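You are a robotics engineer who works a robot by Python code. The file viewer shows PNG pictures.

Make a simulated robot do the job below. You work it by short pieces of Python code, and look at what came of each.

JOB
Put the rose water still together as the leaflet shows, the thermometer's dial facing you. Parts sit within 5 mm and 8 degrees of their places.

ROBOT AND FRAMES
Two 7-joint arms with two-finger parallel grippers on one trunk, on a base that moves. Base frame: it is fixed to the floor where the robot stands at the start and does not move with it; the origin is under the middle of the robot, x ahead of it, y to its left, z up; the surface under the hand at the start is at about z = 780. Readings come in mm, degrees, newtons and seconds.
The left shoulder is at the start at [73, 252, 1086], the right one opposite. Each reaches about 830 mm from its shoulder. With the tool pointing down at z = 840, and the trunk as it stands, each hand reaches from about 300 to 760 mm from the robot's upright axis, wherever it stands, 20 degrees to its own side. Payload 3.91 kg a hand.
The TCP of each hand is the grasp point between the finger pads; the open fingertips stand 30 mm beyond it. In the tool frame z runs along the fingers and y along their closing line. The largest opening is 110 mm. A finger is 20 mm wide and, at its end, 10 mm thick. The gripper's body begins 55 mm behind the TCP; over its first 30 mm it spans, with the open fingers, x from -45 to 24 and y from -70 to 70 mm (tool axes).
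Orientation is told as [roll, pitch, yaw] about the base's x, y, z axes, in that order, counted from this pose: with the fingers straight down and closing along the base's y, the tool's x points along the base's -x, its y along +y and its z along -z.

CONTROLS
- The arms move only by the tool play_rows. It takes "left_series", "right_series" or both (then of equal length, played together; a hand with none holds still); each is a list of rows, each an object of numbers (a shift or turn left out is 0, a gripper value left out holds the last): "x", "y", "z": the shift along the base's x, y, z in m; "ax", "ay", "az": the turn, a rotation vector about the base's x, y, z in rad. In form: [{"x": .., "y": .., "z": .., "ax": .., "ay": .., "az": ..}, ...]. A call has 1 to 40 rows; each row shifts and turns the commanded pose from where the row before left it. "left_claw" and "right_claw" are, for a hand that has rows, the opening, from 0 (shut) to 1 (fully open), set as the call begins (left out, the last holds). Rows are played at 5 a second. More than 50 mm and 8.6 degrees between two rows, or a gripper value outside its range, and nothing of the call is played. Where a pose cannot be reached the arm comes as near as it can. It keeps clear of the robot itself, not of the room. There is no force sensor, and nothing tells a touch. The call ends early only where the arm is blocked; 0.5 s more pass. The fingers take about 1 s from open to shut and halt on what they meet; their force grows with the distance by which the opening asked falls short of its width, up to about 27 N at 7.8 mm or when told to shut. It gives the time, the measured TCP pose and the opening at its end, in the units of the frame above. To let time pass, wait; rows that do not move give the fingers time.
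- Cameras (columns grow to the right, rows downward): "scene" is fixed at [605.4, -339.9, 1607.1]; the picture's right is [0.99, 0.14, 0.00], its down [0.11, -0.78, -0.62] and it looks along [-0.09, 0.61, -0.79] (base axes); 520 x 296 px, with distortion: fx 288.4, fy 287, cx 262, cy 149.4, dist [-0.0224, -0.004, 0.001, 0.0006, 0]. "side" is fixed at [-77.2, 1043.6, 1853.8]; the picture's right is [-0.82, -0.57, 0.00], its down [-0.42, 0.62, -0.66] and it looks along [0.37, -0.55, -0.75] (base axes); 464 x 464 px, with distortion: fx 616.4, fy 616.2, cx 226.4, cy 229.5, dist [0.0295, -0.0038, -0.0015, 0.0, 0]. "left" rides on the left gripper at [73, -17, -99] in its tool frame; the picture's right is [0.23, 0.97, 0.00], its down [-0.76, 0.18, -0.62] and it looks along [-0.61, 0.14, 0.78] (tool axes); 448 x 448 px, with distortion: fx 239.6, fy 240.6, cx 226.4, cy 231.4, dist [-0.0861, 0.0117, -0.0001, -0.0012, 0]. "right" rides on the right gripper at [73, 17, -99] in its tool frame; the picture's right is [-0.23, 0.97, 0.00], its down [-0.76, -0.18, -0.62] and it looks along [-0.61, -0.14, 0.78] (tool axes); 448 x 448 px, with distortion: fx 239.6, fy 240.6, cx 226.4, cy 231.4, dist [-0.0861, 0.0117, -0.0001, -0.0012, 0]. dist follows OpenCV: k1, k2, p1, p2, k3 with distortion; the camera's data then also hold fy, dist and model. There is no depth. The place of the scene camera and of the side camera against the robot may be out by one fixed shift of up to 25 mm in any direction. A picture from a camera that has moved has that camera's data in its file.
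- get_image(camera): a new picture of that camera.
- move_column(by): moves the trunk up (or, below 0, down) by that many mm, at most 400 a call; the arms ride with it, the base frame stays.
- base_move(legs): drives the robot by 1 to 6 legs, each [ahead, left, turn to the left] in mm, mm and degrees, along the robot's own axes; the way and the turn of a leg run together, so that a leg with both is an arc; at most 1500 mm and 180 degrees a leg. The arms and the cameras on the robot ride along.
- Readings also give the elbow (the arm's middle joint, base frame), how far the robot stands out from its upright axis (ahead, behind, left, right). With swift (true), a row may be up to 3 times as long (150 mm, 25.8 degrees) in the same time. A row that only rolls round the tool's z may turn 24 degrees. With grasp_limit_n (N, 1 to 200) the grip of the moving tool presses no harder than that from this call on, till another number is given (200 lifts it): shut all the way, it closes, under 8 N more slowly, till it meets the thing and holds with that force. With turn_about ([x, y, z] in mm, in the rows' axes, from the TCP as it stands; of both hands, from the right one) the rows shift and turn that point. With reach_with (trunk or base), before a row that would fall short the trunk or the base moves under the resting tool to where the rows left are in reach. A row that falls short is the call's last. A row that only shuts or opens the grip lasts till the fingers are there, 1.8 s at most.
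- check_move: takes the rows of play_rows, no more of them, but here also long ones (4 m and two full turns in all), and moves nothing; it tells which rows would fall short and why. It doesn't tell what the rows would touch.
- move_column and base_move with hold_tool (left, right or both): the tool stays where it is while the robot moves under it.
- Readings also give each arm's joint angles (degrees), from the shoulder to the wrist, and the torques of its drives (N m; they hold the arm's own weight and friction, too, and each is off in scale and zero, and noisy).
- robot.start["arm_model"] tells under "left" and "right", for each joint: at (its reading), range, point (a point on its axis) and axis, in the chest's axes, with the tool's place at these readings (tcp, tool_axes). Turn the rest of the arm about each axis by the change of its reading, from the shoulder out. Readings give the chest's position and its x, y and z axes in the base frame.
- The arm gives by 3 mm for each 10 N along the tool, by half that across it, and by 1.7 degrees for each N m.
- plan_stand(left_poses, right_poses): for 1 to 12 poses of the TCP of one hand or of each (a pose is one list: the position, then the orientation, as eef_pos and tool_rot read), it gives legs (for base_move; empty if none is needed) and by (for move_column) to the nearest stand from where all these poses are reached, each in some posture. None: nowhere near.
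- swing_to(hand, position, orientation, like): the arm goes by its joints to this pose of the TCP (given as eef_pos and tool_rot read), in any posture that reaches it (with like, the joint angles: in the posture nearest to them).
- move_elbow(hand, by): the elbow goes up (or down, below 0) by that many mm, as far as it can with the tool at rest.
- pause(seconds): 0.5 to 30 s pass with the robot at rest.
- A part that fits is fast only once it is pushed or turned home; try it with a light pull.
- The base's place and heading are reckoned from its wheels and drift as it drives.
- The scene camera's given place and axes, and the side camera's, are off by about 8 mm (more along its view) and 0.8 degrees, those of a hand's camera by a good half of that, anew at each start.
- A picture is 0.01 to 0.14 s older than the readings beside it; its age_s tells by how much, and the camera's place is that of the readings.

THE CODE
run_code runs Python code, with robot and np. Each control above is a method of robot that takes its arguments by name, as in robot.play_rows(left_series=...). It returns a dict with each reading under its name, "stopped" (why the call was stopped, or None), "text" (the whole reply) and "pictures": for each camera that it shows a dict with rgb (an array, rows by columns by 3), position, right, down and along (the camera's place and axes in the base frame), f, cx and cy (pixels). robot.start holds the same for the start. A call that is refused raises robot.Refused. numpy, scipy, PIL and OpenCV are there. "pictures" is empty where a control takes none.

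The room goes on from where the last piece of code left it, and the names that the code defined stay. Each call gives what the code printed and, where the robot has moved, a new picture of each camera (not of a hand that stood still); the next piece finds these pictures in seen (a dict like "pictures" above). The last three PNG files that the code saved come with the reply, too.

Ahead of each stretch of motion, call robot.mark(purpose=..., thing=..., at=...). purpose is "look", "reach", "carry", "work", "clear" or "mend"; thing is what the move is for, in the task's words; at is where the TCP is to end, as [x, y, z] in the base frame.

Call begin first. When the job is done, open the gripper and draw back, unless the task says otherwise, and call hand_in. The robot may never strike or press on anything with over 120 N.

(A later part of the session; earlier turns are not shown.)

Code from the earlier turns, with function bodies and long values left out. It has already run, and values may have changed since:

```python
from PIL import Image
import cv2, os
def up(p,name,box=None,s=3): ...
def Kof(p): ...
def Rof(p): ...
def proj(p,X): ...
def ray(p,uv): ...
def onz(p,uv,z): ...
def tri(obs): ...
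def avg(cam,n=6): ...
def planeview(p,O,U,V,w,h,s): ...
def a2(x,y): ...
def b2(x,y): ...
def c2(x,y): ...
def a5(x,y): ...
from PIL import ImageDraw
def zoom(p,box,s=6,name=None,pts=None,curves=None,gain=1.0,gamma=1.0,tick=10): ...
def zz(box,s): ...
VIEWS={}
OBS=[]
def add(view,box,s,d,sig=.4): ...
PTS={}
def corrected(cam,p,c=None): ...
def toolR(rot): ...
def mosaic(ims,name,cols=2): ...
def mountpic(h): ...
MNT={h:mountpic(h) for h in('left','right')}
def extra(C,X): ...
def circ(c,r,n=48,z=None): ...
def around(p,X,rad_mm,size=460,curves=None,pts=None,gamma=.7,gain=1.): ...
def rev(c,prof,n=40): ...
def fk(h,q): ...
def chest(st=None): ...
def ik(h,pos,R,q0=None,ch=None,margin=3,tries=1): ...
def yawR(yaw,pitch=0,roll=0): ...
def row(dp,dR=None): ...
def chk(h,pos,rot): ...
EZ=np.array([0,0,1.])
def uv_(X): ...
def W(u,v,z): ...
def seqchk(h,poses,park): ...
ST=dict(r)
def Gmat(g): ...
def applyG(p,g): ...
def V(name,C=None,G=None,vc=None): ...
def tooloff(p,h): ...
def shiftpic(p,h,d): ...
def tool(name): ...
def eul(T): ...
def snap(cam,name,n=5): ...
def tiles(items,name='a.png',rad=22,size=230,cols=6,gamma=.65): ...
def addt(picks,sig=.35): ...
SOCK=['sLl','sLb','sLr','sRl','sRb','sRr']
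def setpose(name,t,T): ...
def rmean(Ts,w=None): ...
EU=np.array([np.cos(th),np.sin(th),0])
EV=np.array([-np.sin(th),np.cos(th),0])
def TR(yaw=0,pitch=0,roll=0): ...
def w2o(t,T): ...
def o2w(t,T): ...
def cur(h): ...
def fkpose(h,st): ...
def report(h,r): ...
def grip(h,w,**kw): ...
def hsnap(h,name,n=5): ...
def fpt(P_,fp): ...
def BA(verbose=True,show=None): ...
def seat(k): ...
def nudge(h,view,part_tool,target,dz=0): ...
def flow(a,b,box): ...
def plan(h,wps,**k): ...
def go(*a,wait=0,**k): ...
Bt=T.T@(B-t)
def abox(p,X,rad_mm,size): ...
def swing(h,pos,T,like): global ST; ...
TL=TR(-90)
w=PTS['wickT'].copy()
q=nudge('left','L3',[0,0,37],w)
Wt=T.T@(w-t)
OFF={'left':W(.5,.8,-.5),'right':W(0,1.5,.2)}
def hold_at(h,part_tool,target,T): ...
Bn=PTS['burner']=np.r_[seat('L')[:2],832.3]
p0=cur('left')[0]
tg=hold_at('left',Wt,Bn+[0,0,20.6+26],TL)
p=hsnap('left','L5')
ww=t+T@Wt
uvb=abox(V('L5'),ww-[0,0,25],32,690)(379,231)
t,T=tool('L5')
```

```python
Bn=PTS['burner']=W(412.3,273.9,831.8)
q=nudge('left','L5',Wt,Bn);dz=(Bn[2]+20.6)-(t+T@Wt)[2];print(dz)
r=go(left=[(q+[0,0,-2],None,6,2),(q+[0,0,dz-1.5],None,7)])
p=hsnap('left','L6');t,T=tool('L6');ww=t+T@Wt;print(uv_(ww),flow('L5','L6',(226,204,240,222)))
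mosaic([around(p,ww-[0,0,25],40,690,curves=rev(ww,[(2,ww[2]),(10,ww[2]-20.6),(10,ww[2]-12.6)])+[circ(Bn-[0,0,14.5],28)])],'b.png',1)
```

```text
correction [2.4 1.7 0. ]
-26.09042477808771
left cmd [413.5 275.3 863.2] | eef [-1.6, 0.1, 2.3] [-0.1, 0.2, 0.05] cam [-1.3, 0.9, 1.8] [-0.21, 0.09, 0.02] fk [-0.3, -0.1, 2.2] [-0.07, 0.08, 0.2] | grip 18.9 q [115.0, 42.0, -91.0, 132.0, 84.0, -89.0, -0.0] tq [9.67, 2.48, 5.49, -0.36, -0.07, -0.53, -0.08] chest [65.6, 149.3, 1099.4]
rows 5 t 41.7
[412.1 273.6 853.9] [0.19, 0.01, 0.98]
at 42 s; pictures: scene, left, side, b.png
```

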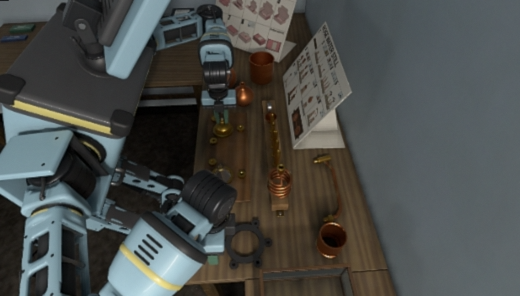

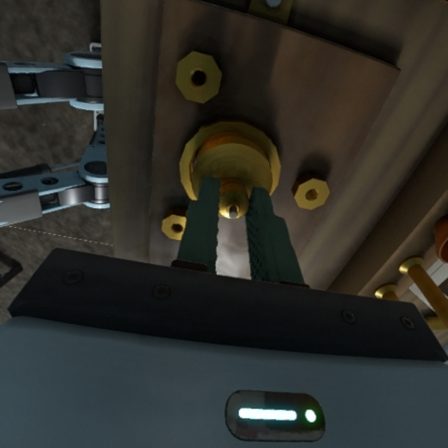

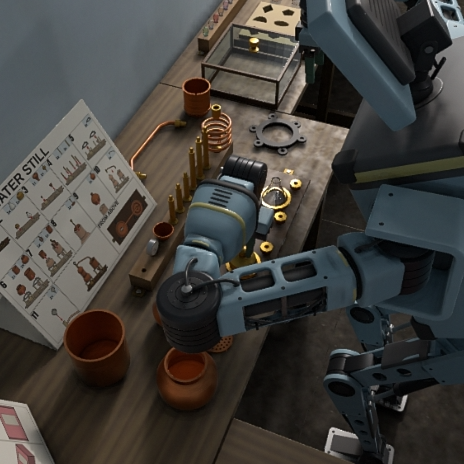

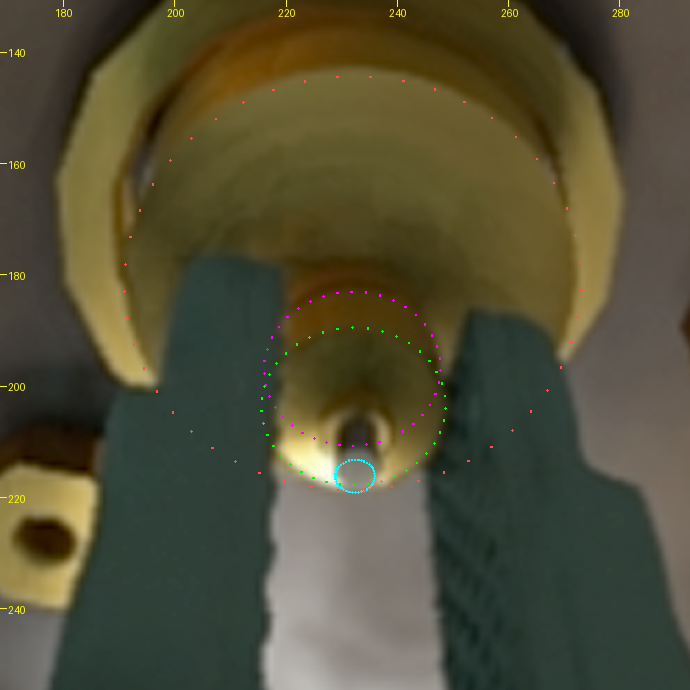

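```python
def occ(h,view):
    """mask of the gripper's own body and fingers in a hand picture"""
    m=np.zeros((448,448),np.uint8);cam=corrected(h,MNT[h]);w=GW.get(view,110)/2
    body=[(0,312),(0,262),(50,246),(140,262),(418,297),(447,330),(447,447),(0,447)] if h=='left' else [(0,345),(40,290),(420,232),(447,255),(447,447),(0,447)]
    cv2.fillPoly(m,[np.array(body,np.int32)],1)
    for s in(-1,1):
        for (z0,z1,tk) in((0,31,11),(-55,3,16)):
            c=[(x,s*y,z) for x in(-11,11) for y in(w-.3,w+tk) for z in(z0,z1)];cv2.fillConvexPoly(m,cv2.convexHull(proj(cam,c).round().astype(np.int32)),1)
    return cv2.dilate(m,np.ones((3,3),np.uint8))
GW={}
_hs=hsnap
def hsnap(h,name,n=5): GW[name]=ST[h+'_grip_width'];return _hs(h,name,n)
GW.update(L5=18.9,L6=18.9,L4=18.9,L3=38,R4=22,R5=22,R6=22,R7=80,R10=55,R11=55)
def orth(view,X,rad,s=4):
    p=V(view);O=np.array(X)-rad*EU-rad*EV;n=int(2*rad*s);g=(np.arange(n)+.5)/s
    uv=proj(p,(O+g[None,:,None]*EU+g[:,None,None]*EV).reshape(-1,3)).astype(np.float32).reshape(n,n,2)
    im=cv2.remap(p['rgb'],uv[...,0],uv[...,1],cv2.INTER_CUBIC).astype(np.float32);h=VIEWS[view][0]
    ok=np.ones(p['rgb'].shape[:2],np.uint8) if h not in('left','right') else 1-occ(h,view)
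    return im,cv2.remap(ok,uv[...,0],uv[...,1],cv2.INTER_NEAREST)>0
def octfit(view,n,rad=19,s=4):
    """place of a socket's top, from its octagon and hole edges"""
    X=PTS[n];im,ok=orth(view,X,rad,s);im=cv2.GaussianBlur(np.log(im+12),(0,0),1.2)
    gx=cv2.Sobel(im,cv2.CV_32F,1,0);gy=cv2.Sobel(im,cv2.CV_32F,0,1)
    pts=[];nr=[]
    for k in range(8):
        a=k*np.pi/4;nn=np.array([np.cos(a),np.sin(a)]);tt=np.array([-nn[1],nn[0]])
        for t in np.linspace(-4,4,7): pts.append(nn*OCT+tt*t);nr.append(nn)
    for a in np.linspace(0,2*np.pi,24,endpoint=False): nn=np.array([np.cos(a),np.sin(a)]);pts.append(nn*HOLE);nr.append(-nn)
    pts=np.array(pts);nr=np.array(nr);ds=np.arange(-3,3.01,.1);D=np.stack(np.meshgrid(ds,ds),-1).reshape(-1,2)
    Q=((pts[None]+D[:,None]+rad)*s-.5).astype(np.float32)
    f=lambda I:cv2.remap(I,Q[...,0],Q[...,1],cv2.INTER_LINEAR)
    okk=cv2.remap(ok.astype(np.uint8),*[((pts[None,:,k]+rad)*s).astype(np.float32) for k in(0,1)],cv2.INTER_NEAREST)[0]>0
    G=-(f(gx[...,1])*nr[:,0]+f(gy[...,1])*nr[:,1]);sc_=(np.sign(G)*np.sqrt(np.abs(G))*okk).sum(1)
    d=D[sc_.argmax()];return X+d[0]*EU+d[1]*EV,okk.mean(),d
OCT=13.4;HOLE=4.6
for v in('L5','L6','R4','R10'):
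    print(v,[(n,)+tuple(np.round(x,2).tolist() for x in octfit(v,n)[1:]) for n in SOCK if octfit(v,n)[1]>.4])
ims=[]
for v,n in(('L5','sLl'),('L5','sLb'),('R4','sRl'),('R4','sRr'),('R10','sLr'),('R10','sRl')):
    im,ok=orth(v,PTS[n],20,10);I=Image.fromarray(np.clip(255*(np.clip(im,0,255)/255)**.6,0,255).astype(np.uint8));d=ImageDraw.Draw(I)
    d.polygon([(200+10*OCT/np.cos(np.pi/8)*np.cos(a),200+10*OCT/np.cos(np.pi/8)*np.sin(a)) for a in np.arange(8)*np.pi/4+np.pi/8],outline=(0,255,255));d.ellipse([154,154,246,246],outline=(0,255,255));ims.append(I)
mosaic(ims,'a.png',3)
robot.mark(purpose='work',thing='wick cap (press home)',at=(cur('left')[0]+[0,0,-2]).round().tolist())
r=go(left=[(cur('left')[0]+[0,0,-4],None,3)])
p=hsnap('left','L7');print(flow('L6','L7',(226,204,240,222)),flow('L6','L7',(172,50,226,104)),flow('L6','L7',(290,175,335,215)))
for n in('sLl','sLb'): print(proj(V('L6'),PTS[n]+[0,0,4])-proj(V('L6'),PTS[n]))
```

```text
L5 [('sLl', 1.0, [0.2, -0.3]), ('sLb', 1.0, [0.0, -0.1]), ('sLr', 0.41, [0.3, -0.2])]
L6 [('sLl', 1.0, [-0.8, 0.8]), ('sLb', 1.0, [-0.7, 0.5]), ('sLr', 0.52, [-0.8, 0.3])]
R4 [('sLr', 0.98, [0.4, -0.3]), ('sRl', 1.0, [0.2, -0.6]), ('sRb', 0.72, [-0.4, -0.7]), ('sRr', 1.0, [0.3, -0.3])]
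R10 [('sLl', 1.0, [0.3, -0.4]), ('sLr', 1.0, [0.4, -0.3]), ('sRl', 1.0, [0.4, -0.4]), ('sRb', 0.5, [-0.2, 0.6])]
left cmd [413.5 275.3 859.2] | eef [-0.2, -0.9, 2.3] [-0.1, 0.1, 0.05] cam [-1.6, -0.8, 1.0] [-0.16, 0.08, 0.17] fk [-0.9, -0.6, 3.0] [-0.12, 0.12, 0.08] | grip 18.9 q [115.0, 42.0, -91.0, 132.0, 83.0, -89.0, -0.0] tq [9.74, 1.56, 4.95, -0.86, -0.17, -0.44, 0.0] chest [65.6, 149.4, 1099.3]
rows 2 t 42.4
[-0.01, 0.11, 1.0] [-0.44, 0.22, 0.99] [1.0, 1.63, 0.99]
[[-0.7  0.7]]
[[1.4 2.6]]
at 42 s; pictures: scene, side, a.png
```

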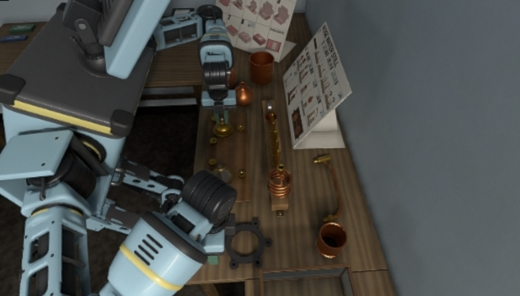

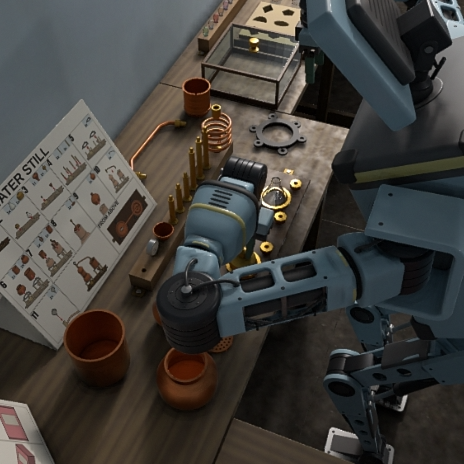

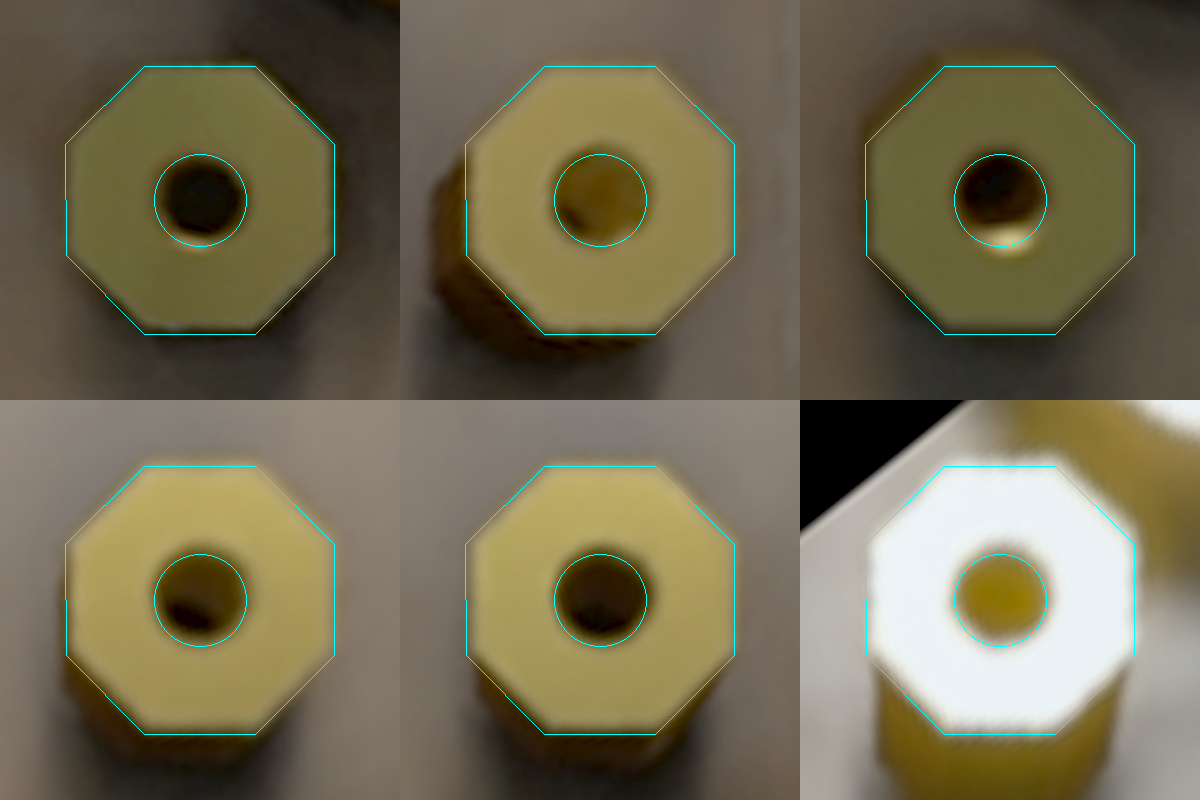

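```python
def relmove(a,b,pts,rad=15):
    """true shift of the tool between two near pictures, from patches round fixed points"""
    pa=V(a);A=[];y=[]
    for X in pts:
        X=PTS[X] if isinstance(X,str) else X
        uv=proj(pa,X)[0];d=(X-pa['position'])@pa['along'];r_=int(rad*pa['f']/d);x0,y0,x1,y1=int(uv[0])-r_,int(uv[1])-r_,int(uv[0])+r_,int(uv[1])+r_
        if min(x0,y0)<0 or max(x1,y1)>447: continue
        f=flow(a,b,(x0,y0,x1,y1))
        if f[2]<.93: continue
        A.append(np.array([proj(pa,X-e)[0]-uv for e in(EU,EV,EZ)]).T);y+=f[:2]
    A=np.vstack(A);y=np.array(y);s=np.linalg.lstsq(A,y,rcond=None)[0];return s.round(2).tolist(),len(y)//2,np.abs(A@s-y).max().round(2)
print(relmove('L6','L7',['sLl','sLb','bBL']))
r=go(left=[(cur('left')[0]+[0,0,-4],None,3)])
p=hsnap('left','L8');print(flow('L7','L8',(226,204,240,222)),relmove('L7','L8',['sLl','sLb','bBL']))
```

```text
([0.02, -0.1, -2.73], 3, np.float64(0.03))
left cmd [413.5 275.3 855.2] | eef [-0.0, -0.5, 4.3] [-0.1, -0.0, 0.05] cam [-2.6, -0.3, 4.2] [-0.18, -0.04, -0.05] fk [-1.1, -0.1, 5.2] [-0.13, 0.07, 0.07] | grip 18.9 q [114.0, 42.0, -91.0, 132.0, 83.0, -89.0, -0.0] tq [8.44, 2.47, 4.05, -0.76, -0.3, -0.18, -0.06] chest [65.3, 149.3, 1099.4]
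rows 2 t 42.9
[-0.03, 0.06, 0.99] ([0.08, -0.08, -1.83], 3, np.float64(0.07))
at 43 s; pictures: scene, side
```

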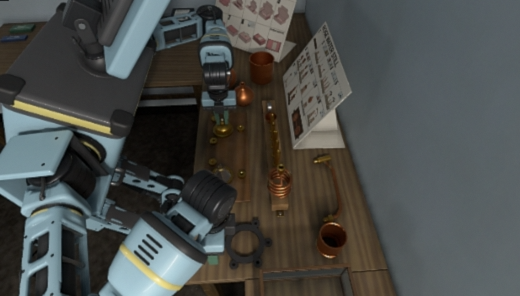

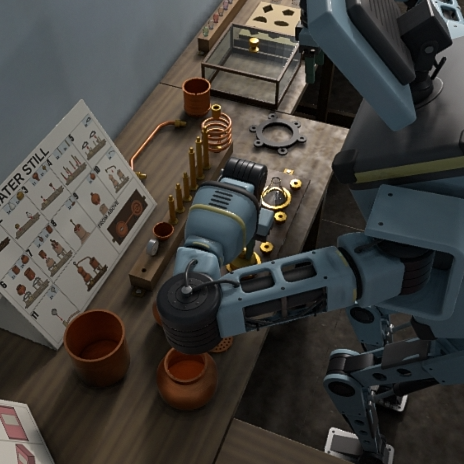

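```python
mosaic([zoom(V(v),(195,120,275,225),4.3,gamma=.55) for v in('L5','L6','L7','L8')],'a.png',4)
import matplotlib; matplotlib.use('Agg'); import matplotlib.pyplot as plt
plt.figure(figsize=(13,6))
for v in('L6','L7','L8'):
    im=VIEWS[v][1]['rgb'].astype(float);plt.plot(np.arange(115,200),im[115:200,231:236,1].mean(1),'.-',label=v)
plt.legend();plt.grid();plt.savefig('b.png')
for v in('L6','L7','L8'):
    print(v,[(n,octfit(v,n)[2].round(1).tolist()) for n in('sLl','sLb')],uv_(tool(v)[0]))
p=V('L8');print([(z,proj(p,W(412.3,273.4+28,z))[0]) for z in(814,816,818)],[(z,proj(p,W(412.3,273.4+9,z))[0]) for z in(826,828,830,832)])
```

```text
Traceback (most recent call last):
  File "code41", line 3, in <module>
    import matplotlib; matplotlib.use('Agg'); import matplotlib.pyplot as plt
    ^^^^^^^^^^^^^^^^^
ModuleNotFoundError: No module named 'matplotlib'
at 43 s; pictures: a.png
```

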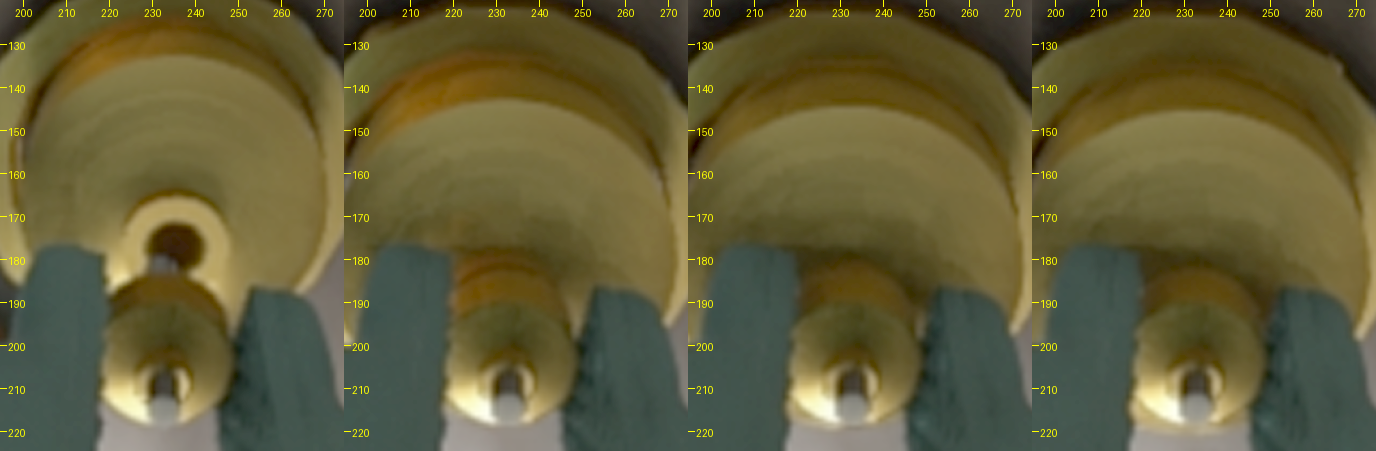

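```python
r=go(left=[(cur('left')[0]+[0,0,-3],None,3)])
p=hsnap('left','L9');print(flow('L8','L9',(226,204,240,222)),relmove('L8','L9',['sLl','sLb','bBL']))
for v in('L6','L7','L8','L9'):
    print(v,[(n,octfit(v,n)[2].round(1).tolist()) for n in('sLl','sLb')],uv_(tool(v)[0]))
mosaic([zoom(V(v),(195,120,275,225),4.3,gamma=.55) for v in('L6','L7','L8','L9')],'a.png',4)
```

```text
left cmd [413.5 275.3 852.2] | eef [-0.2, -0.1, 6.8] [-0.4, -0.2, -0.05] cam [-1.6, -0.1, 4.3] [-0.45, -0.04, -0.05] fk [-0.2, -1.0, 6.9] [-0.32, -0.08, 0.04] | grip 19.0 q [114.0, 43.0, -92.0, 132.0, 83.0, -88.0, -1.0] tq [7.68, 2.82, 3.21, -1.36, -0.48, -0.6, -0.03] chest [65.8, 148.1, 1099.6]
rows 2 t 43.7
[-0.19, 1.94, 0.97] ([0.25, -0.31, -1.96], 3, np.float64(0.18))
L6 [('sLl', [-0.8, 0.8]), ('sLb', [-0.7, 0.5])] [412.  275.8 865.3]
L7 [('sLl', [-0.2, -0.4]), ('sLb', [-0.9, 0.0])] [412.5 274.4 860.8]
L8 [('sLl', [-0.5, 0.0]), ('sLb', [-0.9, 0.1])] [412.2 274.9 859.5]
L9 [('sLl', [-0.2, 0.3]), ('sLb', [-0.5, 0.4])] [412.5 275.2 857.7]
at 44 s; pictures: scene, side, a.png
```

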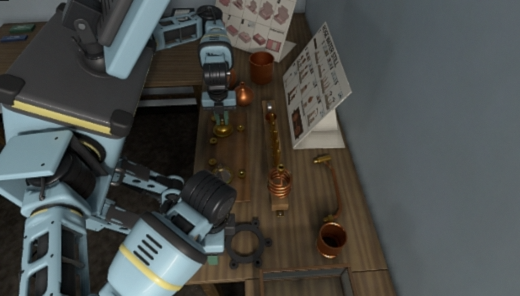

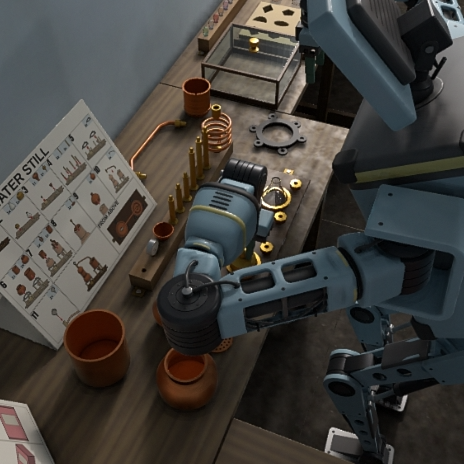

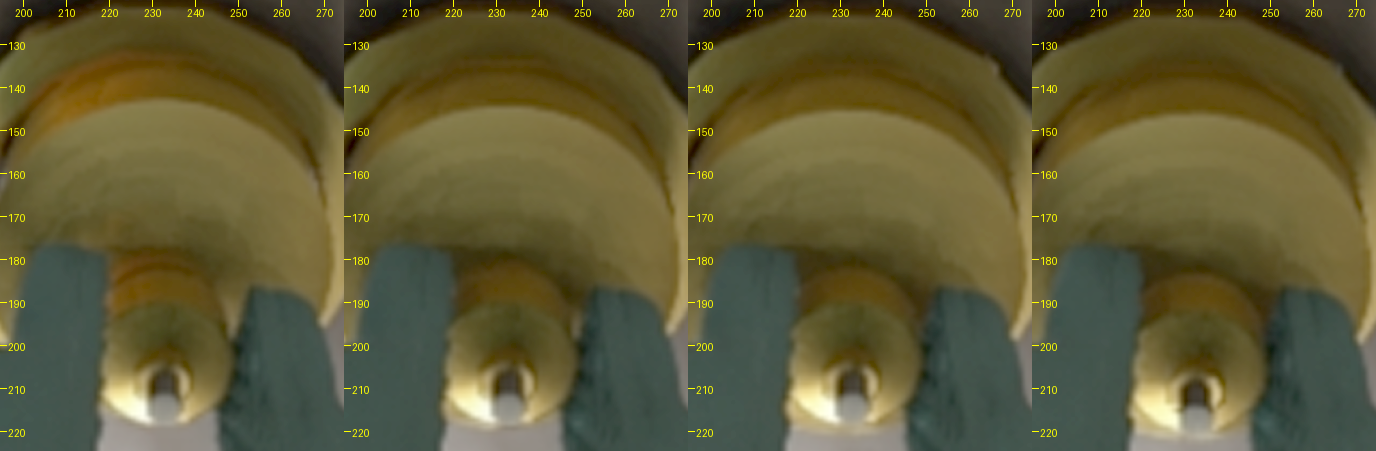

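```python
r=go(left=[(cur('left')[0]+[0,0,6],None,6)])
f=PTS['funT'].copy();p0=cur('left')[0]
robot.mark(purpose='reach',thing='funnel',at=np.r_[f[:2],860].round().tolist())
tg=np.r_[f[:2],885]-OFF['left']
r=go(left=[(np.r_[p0[:2],915],None,35,30),(np.r_[tg[:2],915],TL,45,20),(tg,None,15)],lc=62,wait=2)
p=hsnap('left','L10');snap('scene','sc4',10)
PTS['wick']=Bn+[0,0,18]
tiles([('L10',['funT','wick','sLb','sLl','sLr','sRb','kFL','wickT']),('sc4',['wick'])],size=276,cols=5,rad=30)
mosaic([around(p,f,40,690,curves=rev(f,[(22,f[2]),(19.5,f[2])]))],'b.png',1)
```

```text
left cmd [413.5 275.3 858.2] | eef [0.1, 0.2, 1.1] [-0.3, 0.2, -0.05] cam [-1.2, -0.0, -0.0] [-0.34, 0.2, -0.09] fk [-0.6, -0.2, -0.1] [-0.29, 0.29, -0.04] | grip 18.9 q [114.0, 43.0, -91.0, 131.0, 83.0, -88.0, -1.0] tq [11.42, 3.3, 6.66, -1.15, -0.36, -1.0, -0.08] chest [65.9, 148.8, 1098.4]
rows 2 t 44.3
left cmd [589.6 283.  885.5] | eef [-0.0, 2.2, -0.2] [-0.1, -0.0, -0.02] cam [-1.7, 3.7, -1.4] [-0.15, 0.02, -0.1] fk [0.5, 2.8, 0.3] [0.05, -0.0, 0.02] | grip 61.7 q [119.0, 33.0, -89.0, 93.0, 88.0, -90.0, -30.0] tq [14.98, 1.42, 7.94, -0.64, -0.09, 0.13, 0.03] chest [66.9, 149.6, 1096.7]
rows 12 t 47.5
at 48 s; pictures: scene, left, side, a.png, b.png
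```

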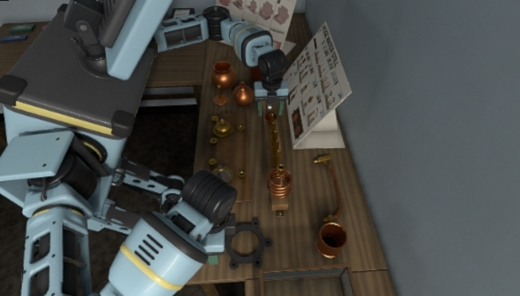

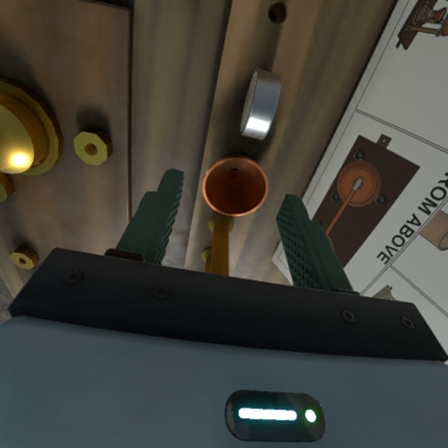

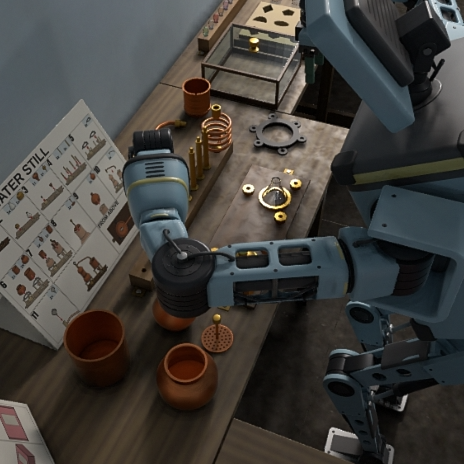

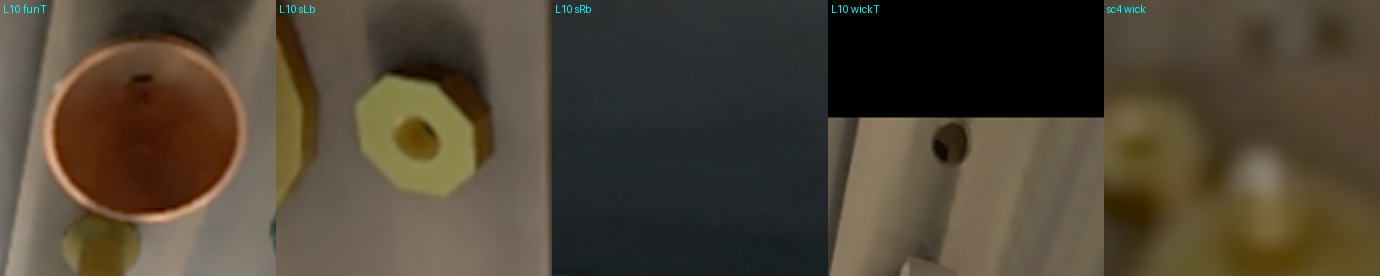

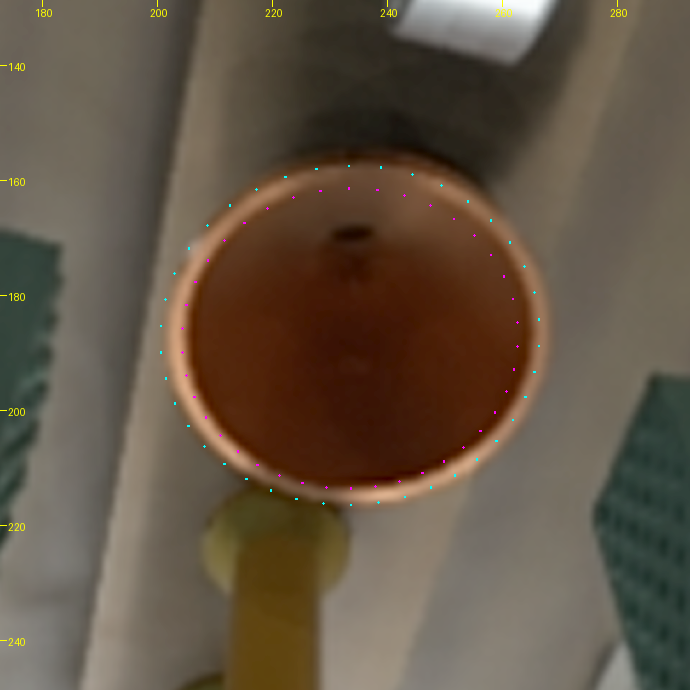

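```python
def circfit(view,X,rs,srch=3,s=4,arc=None,step=.1,usemask=True):
    """centre of level circles (radius, sign of the outward step or 0 for any) at the height of X"""
    rad=max(r for r,_ in rs)+srch+3;im,ok=orth(view,X,rad,s);im=cv2.GaussianBlur(np.log(np.clip(im,0,255)+12),(0,0),1.2)
    gx=cv2.Sobel(im,cv2.CV_32F,1,0);gy=cv2.Sobel(im,cv2.CV_32F,0,1)
    a=np.radians(np.linspace(0,360,72,endpoint=False) if arc is None else np.concatenate([np.linspace(p_,q_,max(4,int(abs(q_-p_)/4))) for p_,q_ in arc]));nn=np.c_[np.cos(a),np.sin(a)]
    pts=np.vstack([nn*r for r,_ in rs]);nr=np.vstack([nn]*len(rs));sg=np.repeat([g for _,g in rs],len(a))
    ds=np.arange(-srch,srch+.01,step);D=np.stack(np.meshgrid(ds,ds),-1).reshape(-1,2);Q=((pts[None]+D[:,None]+rad)*s-.5).astype(np.float32)
    f=lambda I:cv2.remap(I,Q[...,0],Q[...,1],cv2.INTER_LINEAR)
    okk=cv2.remap(ok.astype(np.uint8),*[((pts[None,:,k]+rad)*s).astype(np.float32) for k in(0,1)],cv2.INTER_NEAREST)[0]>0
    if not usemask: okk[:]=True
    G=f(gx)*nr[:,0,None]+f(gy)*nr[:,1,None];G=np.where(sg==0,np.linalg.norm(G,axis=2),G.mean(2)*sg*1.7)
    sc_=(np.sign(G)*np.sqrt(np.abs(G))*okk).sum(1);d=D[sc_.argmax()]
    return X+d[0]*EU+d[1]*EV,round(float(sc_.max()/max(1,okk.sum())),2),d.round(1).tolist()
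def setobs(v,n,X,sig=.3):
    OBS[:]=[o for o in OBS if not(o[0]==v and o[1]==n)];OBS.append((v,n,proj(V(v),X)[0],sig))
def autosock(v,minok=.6,sig=.25):
    out=[]
    for n in SOCK:
        p=V(v);uv=proj(p,PTS[n])[0]
        if not(0<uv[0]<447 and 0<uv[1]<300) or (PTS[n]-p['position'])@p['along']<50: continue
        X,ok,d=octfit(v,n)
        if ok>minok and np.abs(d).max()<2.8: setobs(v,n,X,sig if ok>.9 else sig*1.6);out.append((n,d.round(1).tolist()))
    print(v,out)
GW.update(L0=110,L1=110,L2=110,R0=110,R1=110)
for v in('L0','L1','R0','R1','R4','R5','R7','R10','L3','L5','L10'): autosock(v)
for v in('L10','L2','L0'):
    X,sc_,d=circfit(v,PTS['funT'],[(22,-1),(19.6,1)]);print(v,sc_,d);setobs(v,'funT',X)
BA(show=['funT','sLb','sRb','burT','flaT','kFL'])
```

```text
L0 [('sLl', [0.3, -0.4]), ('sLb', [-0.3, -0.2]), ('sLr', [0.3, -0.2]), ('sRl', [0.2, -0.2]), ('sRb', [-0.4, 0.2]), ('sRr', [0.2, 0.2])]
L1 [('sLl', [0.3, -0.2]), ('sLb', [-0.1, 0.2]), ('sLr', [0.6, 0.1])]
R0 [('sLb', [-0.2, -1.2]), ('sLr', [0.5, -0.6]), ('sRl', [0.4, -0.9]), ('sRb', [-0.5, -1.0]), ('sRr', [0.4, -0.5])]
R1 [('sLl', [0.2, -0.7]), ('sLb', [-0.3, -0.7]), ('sLr', [0.4, -0.5]), ('sRl', [0.3, -0.4]), ('sRb', [-0.1, 0.1]), ('sRr', [0.2, 0.1])]
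R4 [('sLr', [0.4, -0.3]), ('sRl', [0.2, -0.6]), ('sRb', [-0.4, -0.7]), ('sRr', [0.3, -0.3])]
R5 [('sRl', [0.4, -1.2]), ('sRr', [0.3, -1.0])]
R7 [('sLr', [0.8, -0.8]), ('sRl', [0.5, -0.8]), ('sRb', [-0.5, -0.5]), ('sRr', [0.6, 0.0])]
R10 [('sLl', [0.3, -0.4]), ('sLr', [0.4, -0.3]), ('sRl', [0.4, -0.4])]
L3 [('sLb', [0.2, 0.0])]
L5 [('sLl', [0.2, -0.3]), ('sLb', [0.0, -0.1])]
L10 [('sLb', [-0.2, 0.9])]
L10 1.28 [0.8, 0.6]
L2 0.96 [1.3, -0.6]
L0 0.53 [1.3, -1.3]
left [-3.5   0.46 -0.18  0.13 -0.14 -0.  ] [0.29 0.5  0.76 0.11 0.09 0.07]
right [-1.31  3.43  1.92 -0.47  0.17  0.04] [0.25 0.48 0.75 0.1  0.08 0.06]
{1: [0.26, -3.06, -0.24]} finger [-0.29, 0.77, 0.03] res 0.5
rms 0.223 [('R1', 'bBL', [-1.2, 1.6])]
{'L5': [0.12, -0.2, 0.37, 0.01, 0.0, 0.04], 'R5': [-0.11, 0.65, -0.31, 0.01, -0.0, 0.02], 'R7': [-0.34, 0.0, 0.43, -0.01, 0.0, 0.03], 'L10': [0.62, -0.54, 0.24, -0.01, -0.01, 0.01]}
funT [591.8 282.9 840.6] [0.8 0.7 1.2]; sLb [477.9 272.  800.8] [0.7 0.6 0.8]; sRb [477.9  62.2 800.8] [0.7 0.6 0.8]; burT [ 357.2 -112.3  819.8] [0.8 0.6 1. ]; flaT [ 357.  -207.5  841.7] [0.9 0.7 1.2]; kFL [566.4 400.8 816.3] [0.8 0.7 1. ];
at 48 s; pictures: none, as the robot has not moved
```

```python
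f=PTS['funT'].copy()
q=nudge('left','L10',[0,0,44],f)
r=go(left=[(np.r_[q[:2],858],None,15)])
r=grip('left',0,grasp_limit_n=22)
p=hsnap('left','L11');autosock('L11');t,T=tool('L11')
X,sc_,d=circfit('L11',f,[(22,-1),(19.6,1)]);print(sc_,d);Ft=T.T@(X-t);print('funnel in tool',Ft)
mosaic([around(p,X,40,690,curves=rev(X,[(22,f[2]),(19.5,f[2])]))],'b.png',1)
```

```text
correction [ 2.4 -2.2  0. ]
left cmd [592.2 280.7 858. ] | eef [-0.5, 2.5, -0.3] [-0.2, -0.0, -0.02] cam [-0.6, 2.0, -0.7] [-0.18, 0.08, -0.06] fk [0.3, 2.1, 0.5] [-0.09, -0.01, 0.04] | grip 61.7 q [116.0, 33.0, -90.0, 92.0, 86.0, -88.0, -30.0] tq [14.92, 1.43, 7.66, 0.24, -0.11, 0.13, 0.08] chest [66.9, 149.6, 1096.7]
rows 3 t 48.5
left cmd [592.2 280.7 858. ] | eef [-0.5, 2.5, -0.2] [-0.2, -0.0, -0.02] cam [-0.6, 2.0, -0.6] [-0.18, 0.07, -0.05] fk [0.3, 2.1, 0.5] [-0.09, -0.0, 0.04] | grip 43.0 q [116.0, 33.0, -90.0, 92.0, 86.0, -88.0, -30.0] tq [14.61, 0.98, 8.19, -0.28, 0.0, 0.04, 0.02] chest [67.0, 149.6, 1096.7]
rows 1 t 49.7
L11 [('sLb', [-0.3, 0.0])]
1.4 [-0.3, 0.1]
funnel in tool [ 0.1 -0.2 17. ]
at 50 s; pictures: scene, left, side, b.png
```

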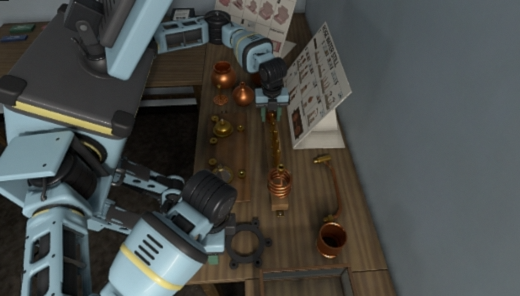

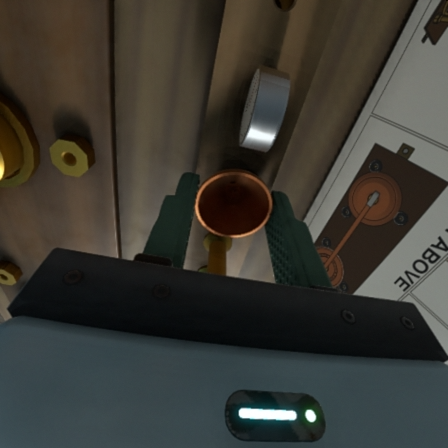

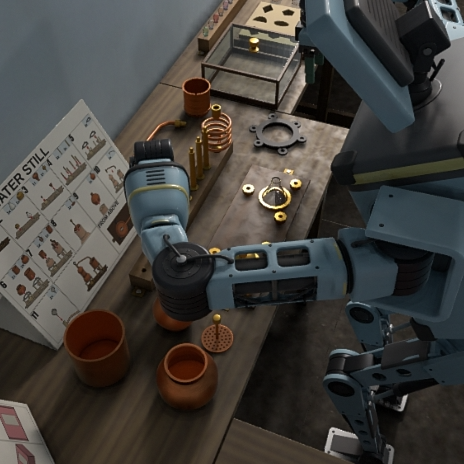

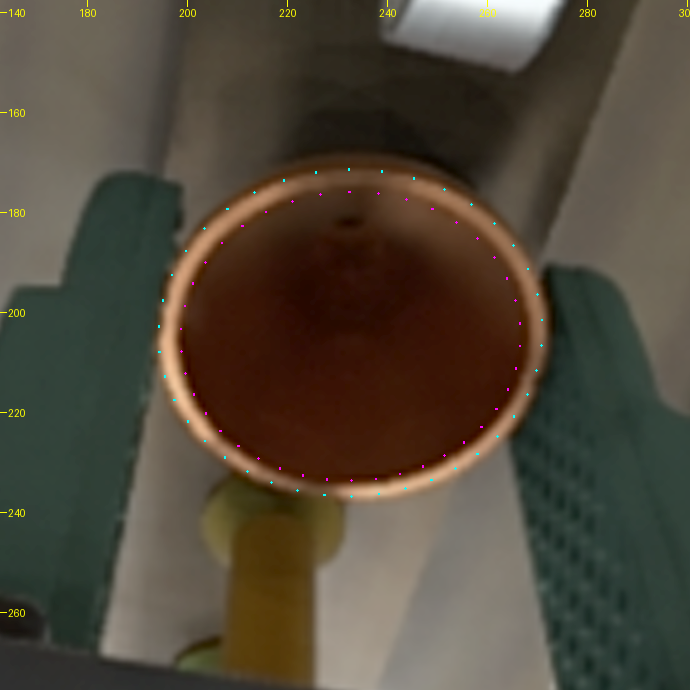

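```python
Fl=PTS['flask']=np.r_[seat('R')[:2],852.5]
robot.mark(purpose='carry',thing='funnel',at=np.r_[Fl[:2],892].round().tolist())
p0=cur('left')[0];tg=hold_at('left',Ft,Fl+[0,0,68],TL)
r=go(left=[(p0+[0,0,100],None,25,45),(W(520,250,960),None,45,50),(np.r_[tg[:2],960],None,45,15),(tg,None,15)])
p=hsnap('left','L12');autosock('L12');t,T=tool('L12');ff=t+T@Ft
snap('scene','sc5',10);snap('side','sd5',10)
X,sc_,d=circfit('L12',ff,[(22,-1),(19.6,1)]);print(sc_,d)
mosaic([around(p,ff-[0,0,35],50,690,curves=rev(ff,[(22,ff[2])])+[circ(Fl,10.4)])]+[around(V(v),ff-[0,0,35],60,690,curves=rev(ff,[(22,ff[2]),(4,ff[2]-50)])+[circ(Fl,10.4)]) for v in('sc5','sd5')],'b.png')
```

```text
left cmd [411.9  61.3 938. ] | eef [0.9, -0.5, 1.9] [-0.2, -0.0, -0.02] cam [-0.5, 0.3, -0.3] [-0.28, -0.02, 0.11] fk [0.2, -0.0, 1.3] [-0.13, -0.04, -0.03] | grip 43.0 q [126.0, 3.0, -87.0, 105.0, 95.0, -92.0, 12.0] tq [12.58, 0.85, 7.98, -1.68, -0.05, 0.18, 0.06] chest [66.2, 149.5, 1095.1]
rows 14 t 52.9
L12 [('sRl', [-0.9, -0.7]), ('sRb', [-0.7, -0.5])]
0.72 [0.5, -0.1]
at 53 s; pictures: scene, left, side, b.png
```

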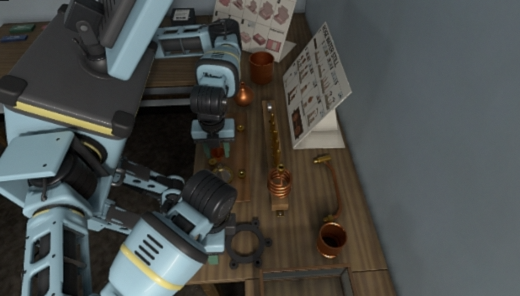

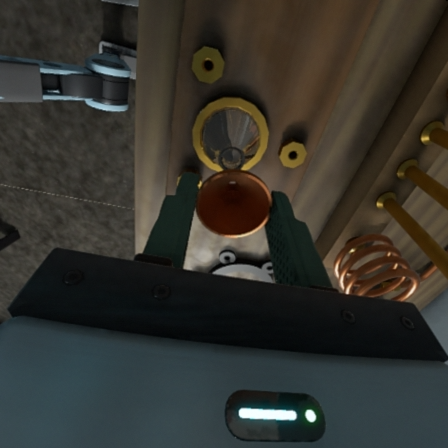

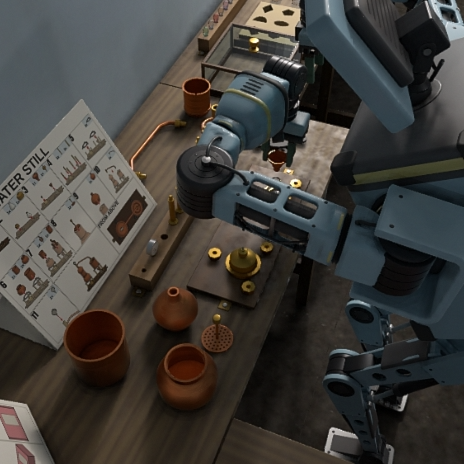

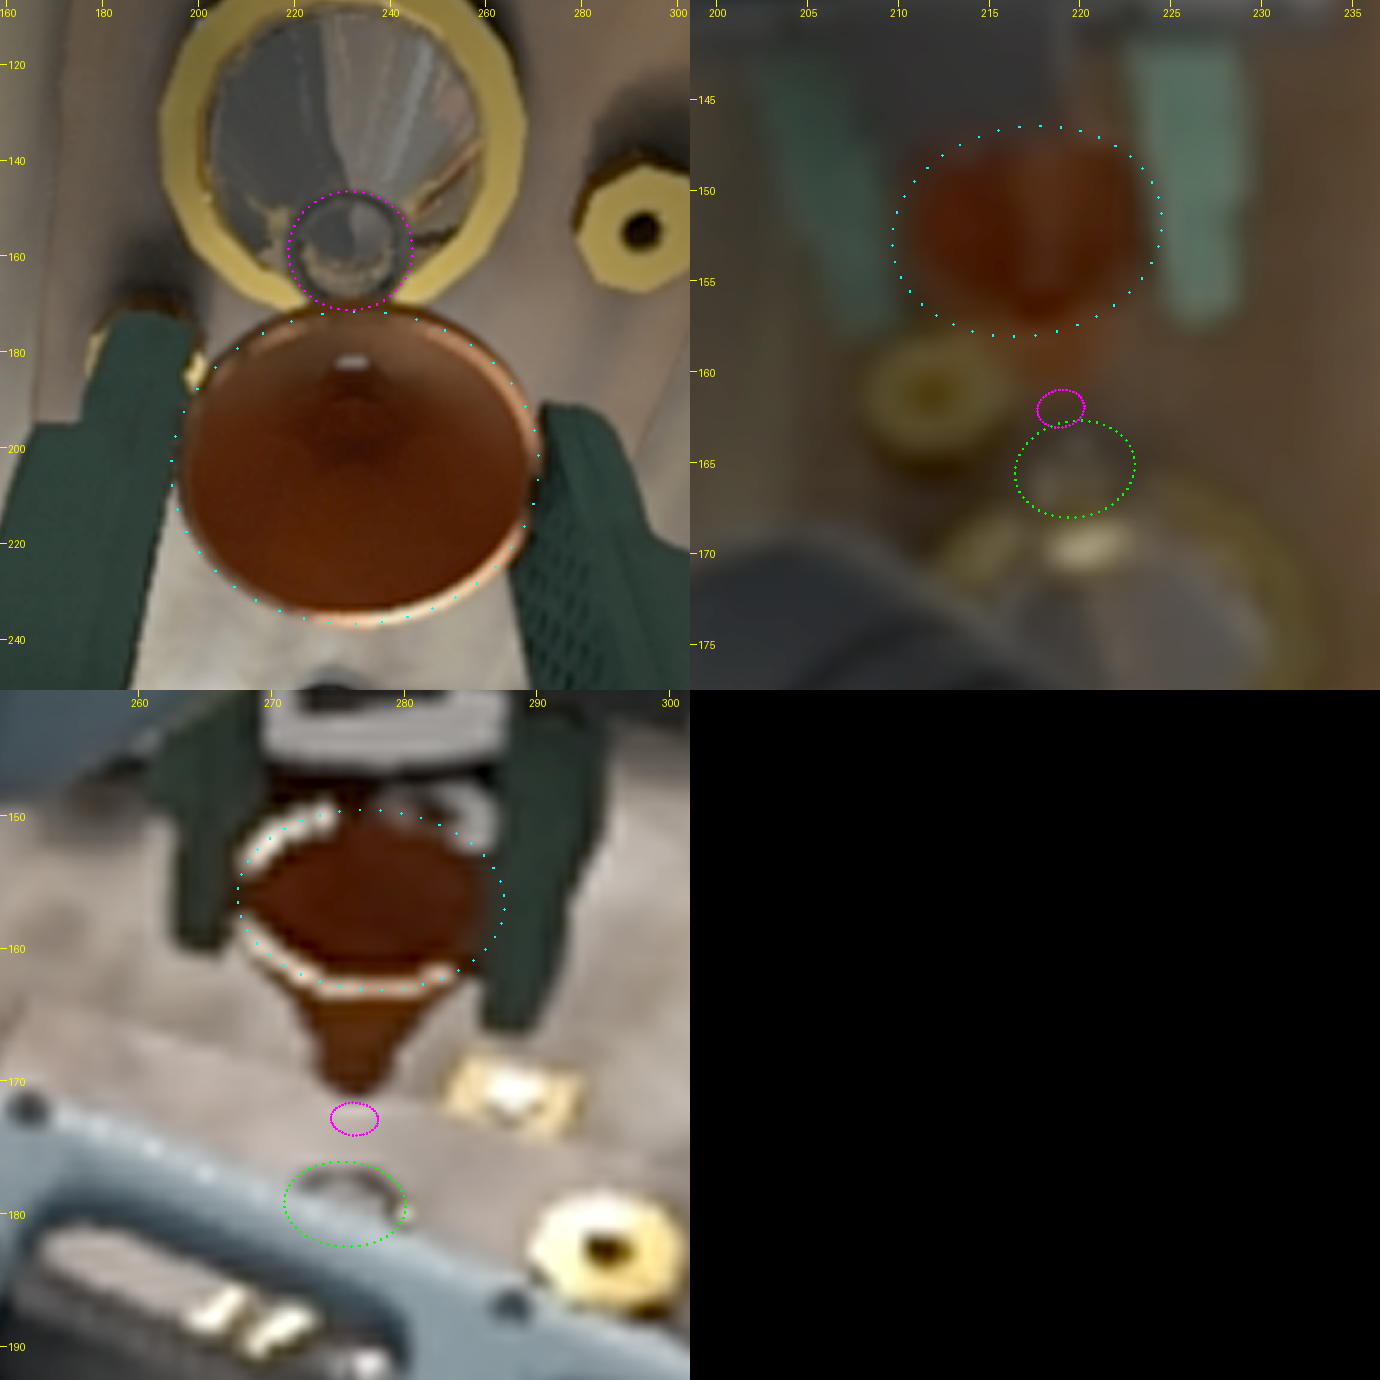

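```python
for v,arc in(('L12',[(-30,210)]),('R7',None)):
    X,sc_,d=circfit(v,Fl,[(10.5,1),(7.8,-1)],arc=arc);print(v,sc_,d);setobs(v,'flask',X)
BA(show=['flask','flaT','sRb'])
t,T=tool('L12');X,sc_,d=circfit('L12',t+T@Ft,[(22,-1),(19.6,1)]);print(sc_,d,T.T@(X-t))
print(uv_(t+T@(Ft+[0,0,40])),uv_(PTS['flask']),uv_(seat('R')))
```

```text
L12 0.83 [-0.8, 0.6]
R7 0.87 [-0.3, 0.1]
left [-3.49  0.56 -0.31  0.17 -0.14  0.  ] [0.28 0.5  0.74 0.1  0.09 0.07]
right [-1.3   3.4   1.79 -0.47  0.16  0.03] [0.25 0.48 0.73 0.1  0.08 0.06]
{1: [0.27, -3.02, -0.24]} finger [-0.27, 0.82, 0.08] res 0.495
rms 0.221 [('R1', 'bBL', [-1.2, 1.6])]
{'R7': [-0.45, 0.02, 0.35, -0.02, -0.01, 0.02], 'L10': [0.54, -0.61, 0.27, -0.01, -0.01, 0.01], 'L11': [0.15, -0.05, -0.04, -0.0, -0.0, 0.0], 'L12': [0.54, 0.43, 0.12, 0.03, -0.0, -0.02]}
flask [412.5  62.3 850.8] [0.8 0.6 1.2]; flaT [ 356.9 -207.5  841.8] [0.9 0.7 1.2]; sRb [477.8  62.2 800.8] [0.7 0.6 0.8]; 
0.72 [0.5, -0.1] [-0.   0.3 17. ]
[412.6  61.3 881.9] [412.5  62.3 850.8] [412.1  62.2 800.8]
at 53 s; pictures: none, as the robot has not moved
```

```python
Ft=np.array([0,.2,17.]);Fl=PTS['flask']
q=nudge('left','L12',Ft+[0,0,40],Fl);dz=(Fl[2]+24.3)-(t+T@Ft)[2];print(dz)
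r=go(left=[(q+[0,0,-15],None,14,5),(q+[0,0,dz-4],None,7)])
p=hsnap('left','L13');autosock('L13');t,T=tool('L13');ff=t+T@Ft
X,sc_,d=circfit('L13',ff,[(22,-1),(19.6,1)]);print(sc_,d,uv_(ff))
snap('scene','sc6',10);snap('side','sd6',10)
mosaic([around(p,ff-[0,0,20],50,460,curves=rev(ff,[(22,ff[2])]))]+[around(V(v),ff-[0,0,25],60,460,curves=rev(ff,[(22,ff[2])])+[circ(Fl,10.4)]) for v in('sc6','sd6')],'b.png',3)
```

```text
correction [-0.5  1.   0. ]
-46.827500828619236
left cmd [411.4  62.3 887.2] | eef [0.5, 2.5, 4.2] [-0.1, -0.0, -0.02] cam [-0.8, 1.1, 4.2] [-0.18, -0.1, -0.02] fk [-0.1, 2.2, 2.8] [-0.18, -0.06, 0.03] | grip 43.0 q [122.0, 4.0, -92.0, 106.0, 90.0, -88.0, 13.0] tq [9.92, -0.15, 4.98, -1.38, -0.05, 0.18, -0.09] chest [66.0, 150.6, 1094.0]
rows 8 t 54.8
L13 [('sRl', [0.0, 0.5]), ('sRb', [0.2, 0.5])]
0.93 [0.0, 0.0] [411.5  64.1 874.4]
at 55 s; pictures: scene, left, side, b.png
```

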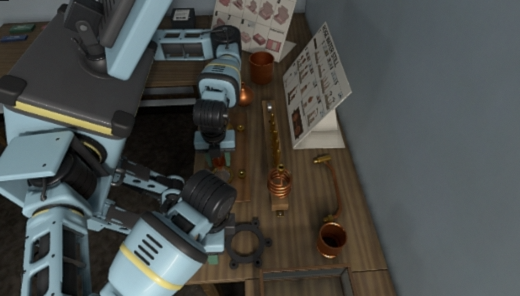

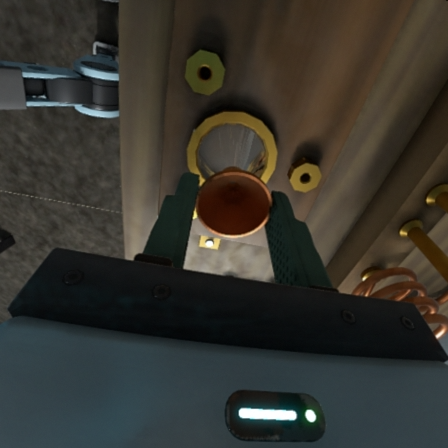

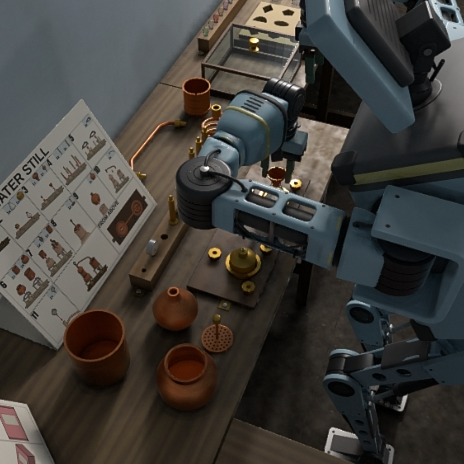

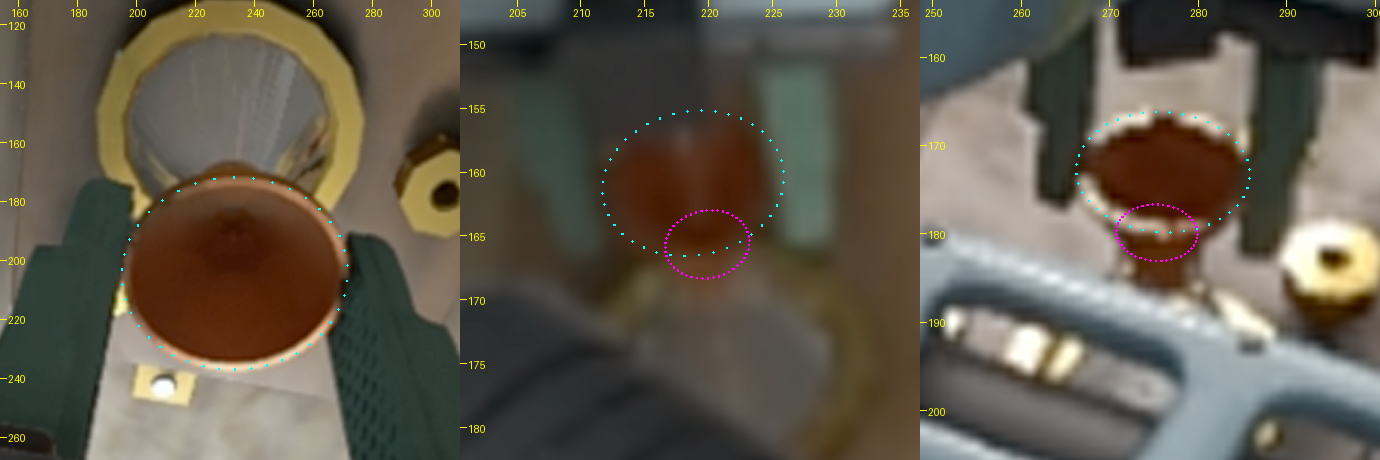

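```python
robot.mark(purpose='work',thing='funnel (press home)',at=cur('left')[0].round().tolist())
r=go(left=[(cur('left')[0]+[0,0,-3],None,3)])
p=hsnap('left','L14');print(flow('L13','L14',(212,222,256,240)),flow('L13','L14',(215,165,252,185)),relmove('L13','L14',['sRl','sRb','scR']))
```

```text
left cmd [411.4  62.3 884.2] | eef [0.4, 0.8, 6.6] [-0.1, -0.1, -0.02] cam [-0.2, 1.1, 6.0] [-0.3, -0.22, -0.09] fk [0.4, 2.0, 4.7] [-0.24, -0.23, 0.02] | grip 43.3 q [122.0, 4.0, -92.0, 106.0, 90.0, -88.0, 13.0] tq [8.88, 0.07, 3.83, -1.24, -0.18, 0.43, -0.02] chest [65.9, 150.6, 1094.0]
rows 2 t 55.5
[-0.17, 0.8, 1.0] [0.08, 0.67, 0.97] ([0.42, -0.36, -0.97], 3, np.float64(0.15))
at 56 s; pictures: scene, side
```

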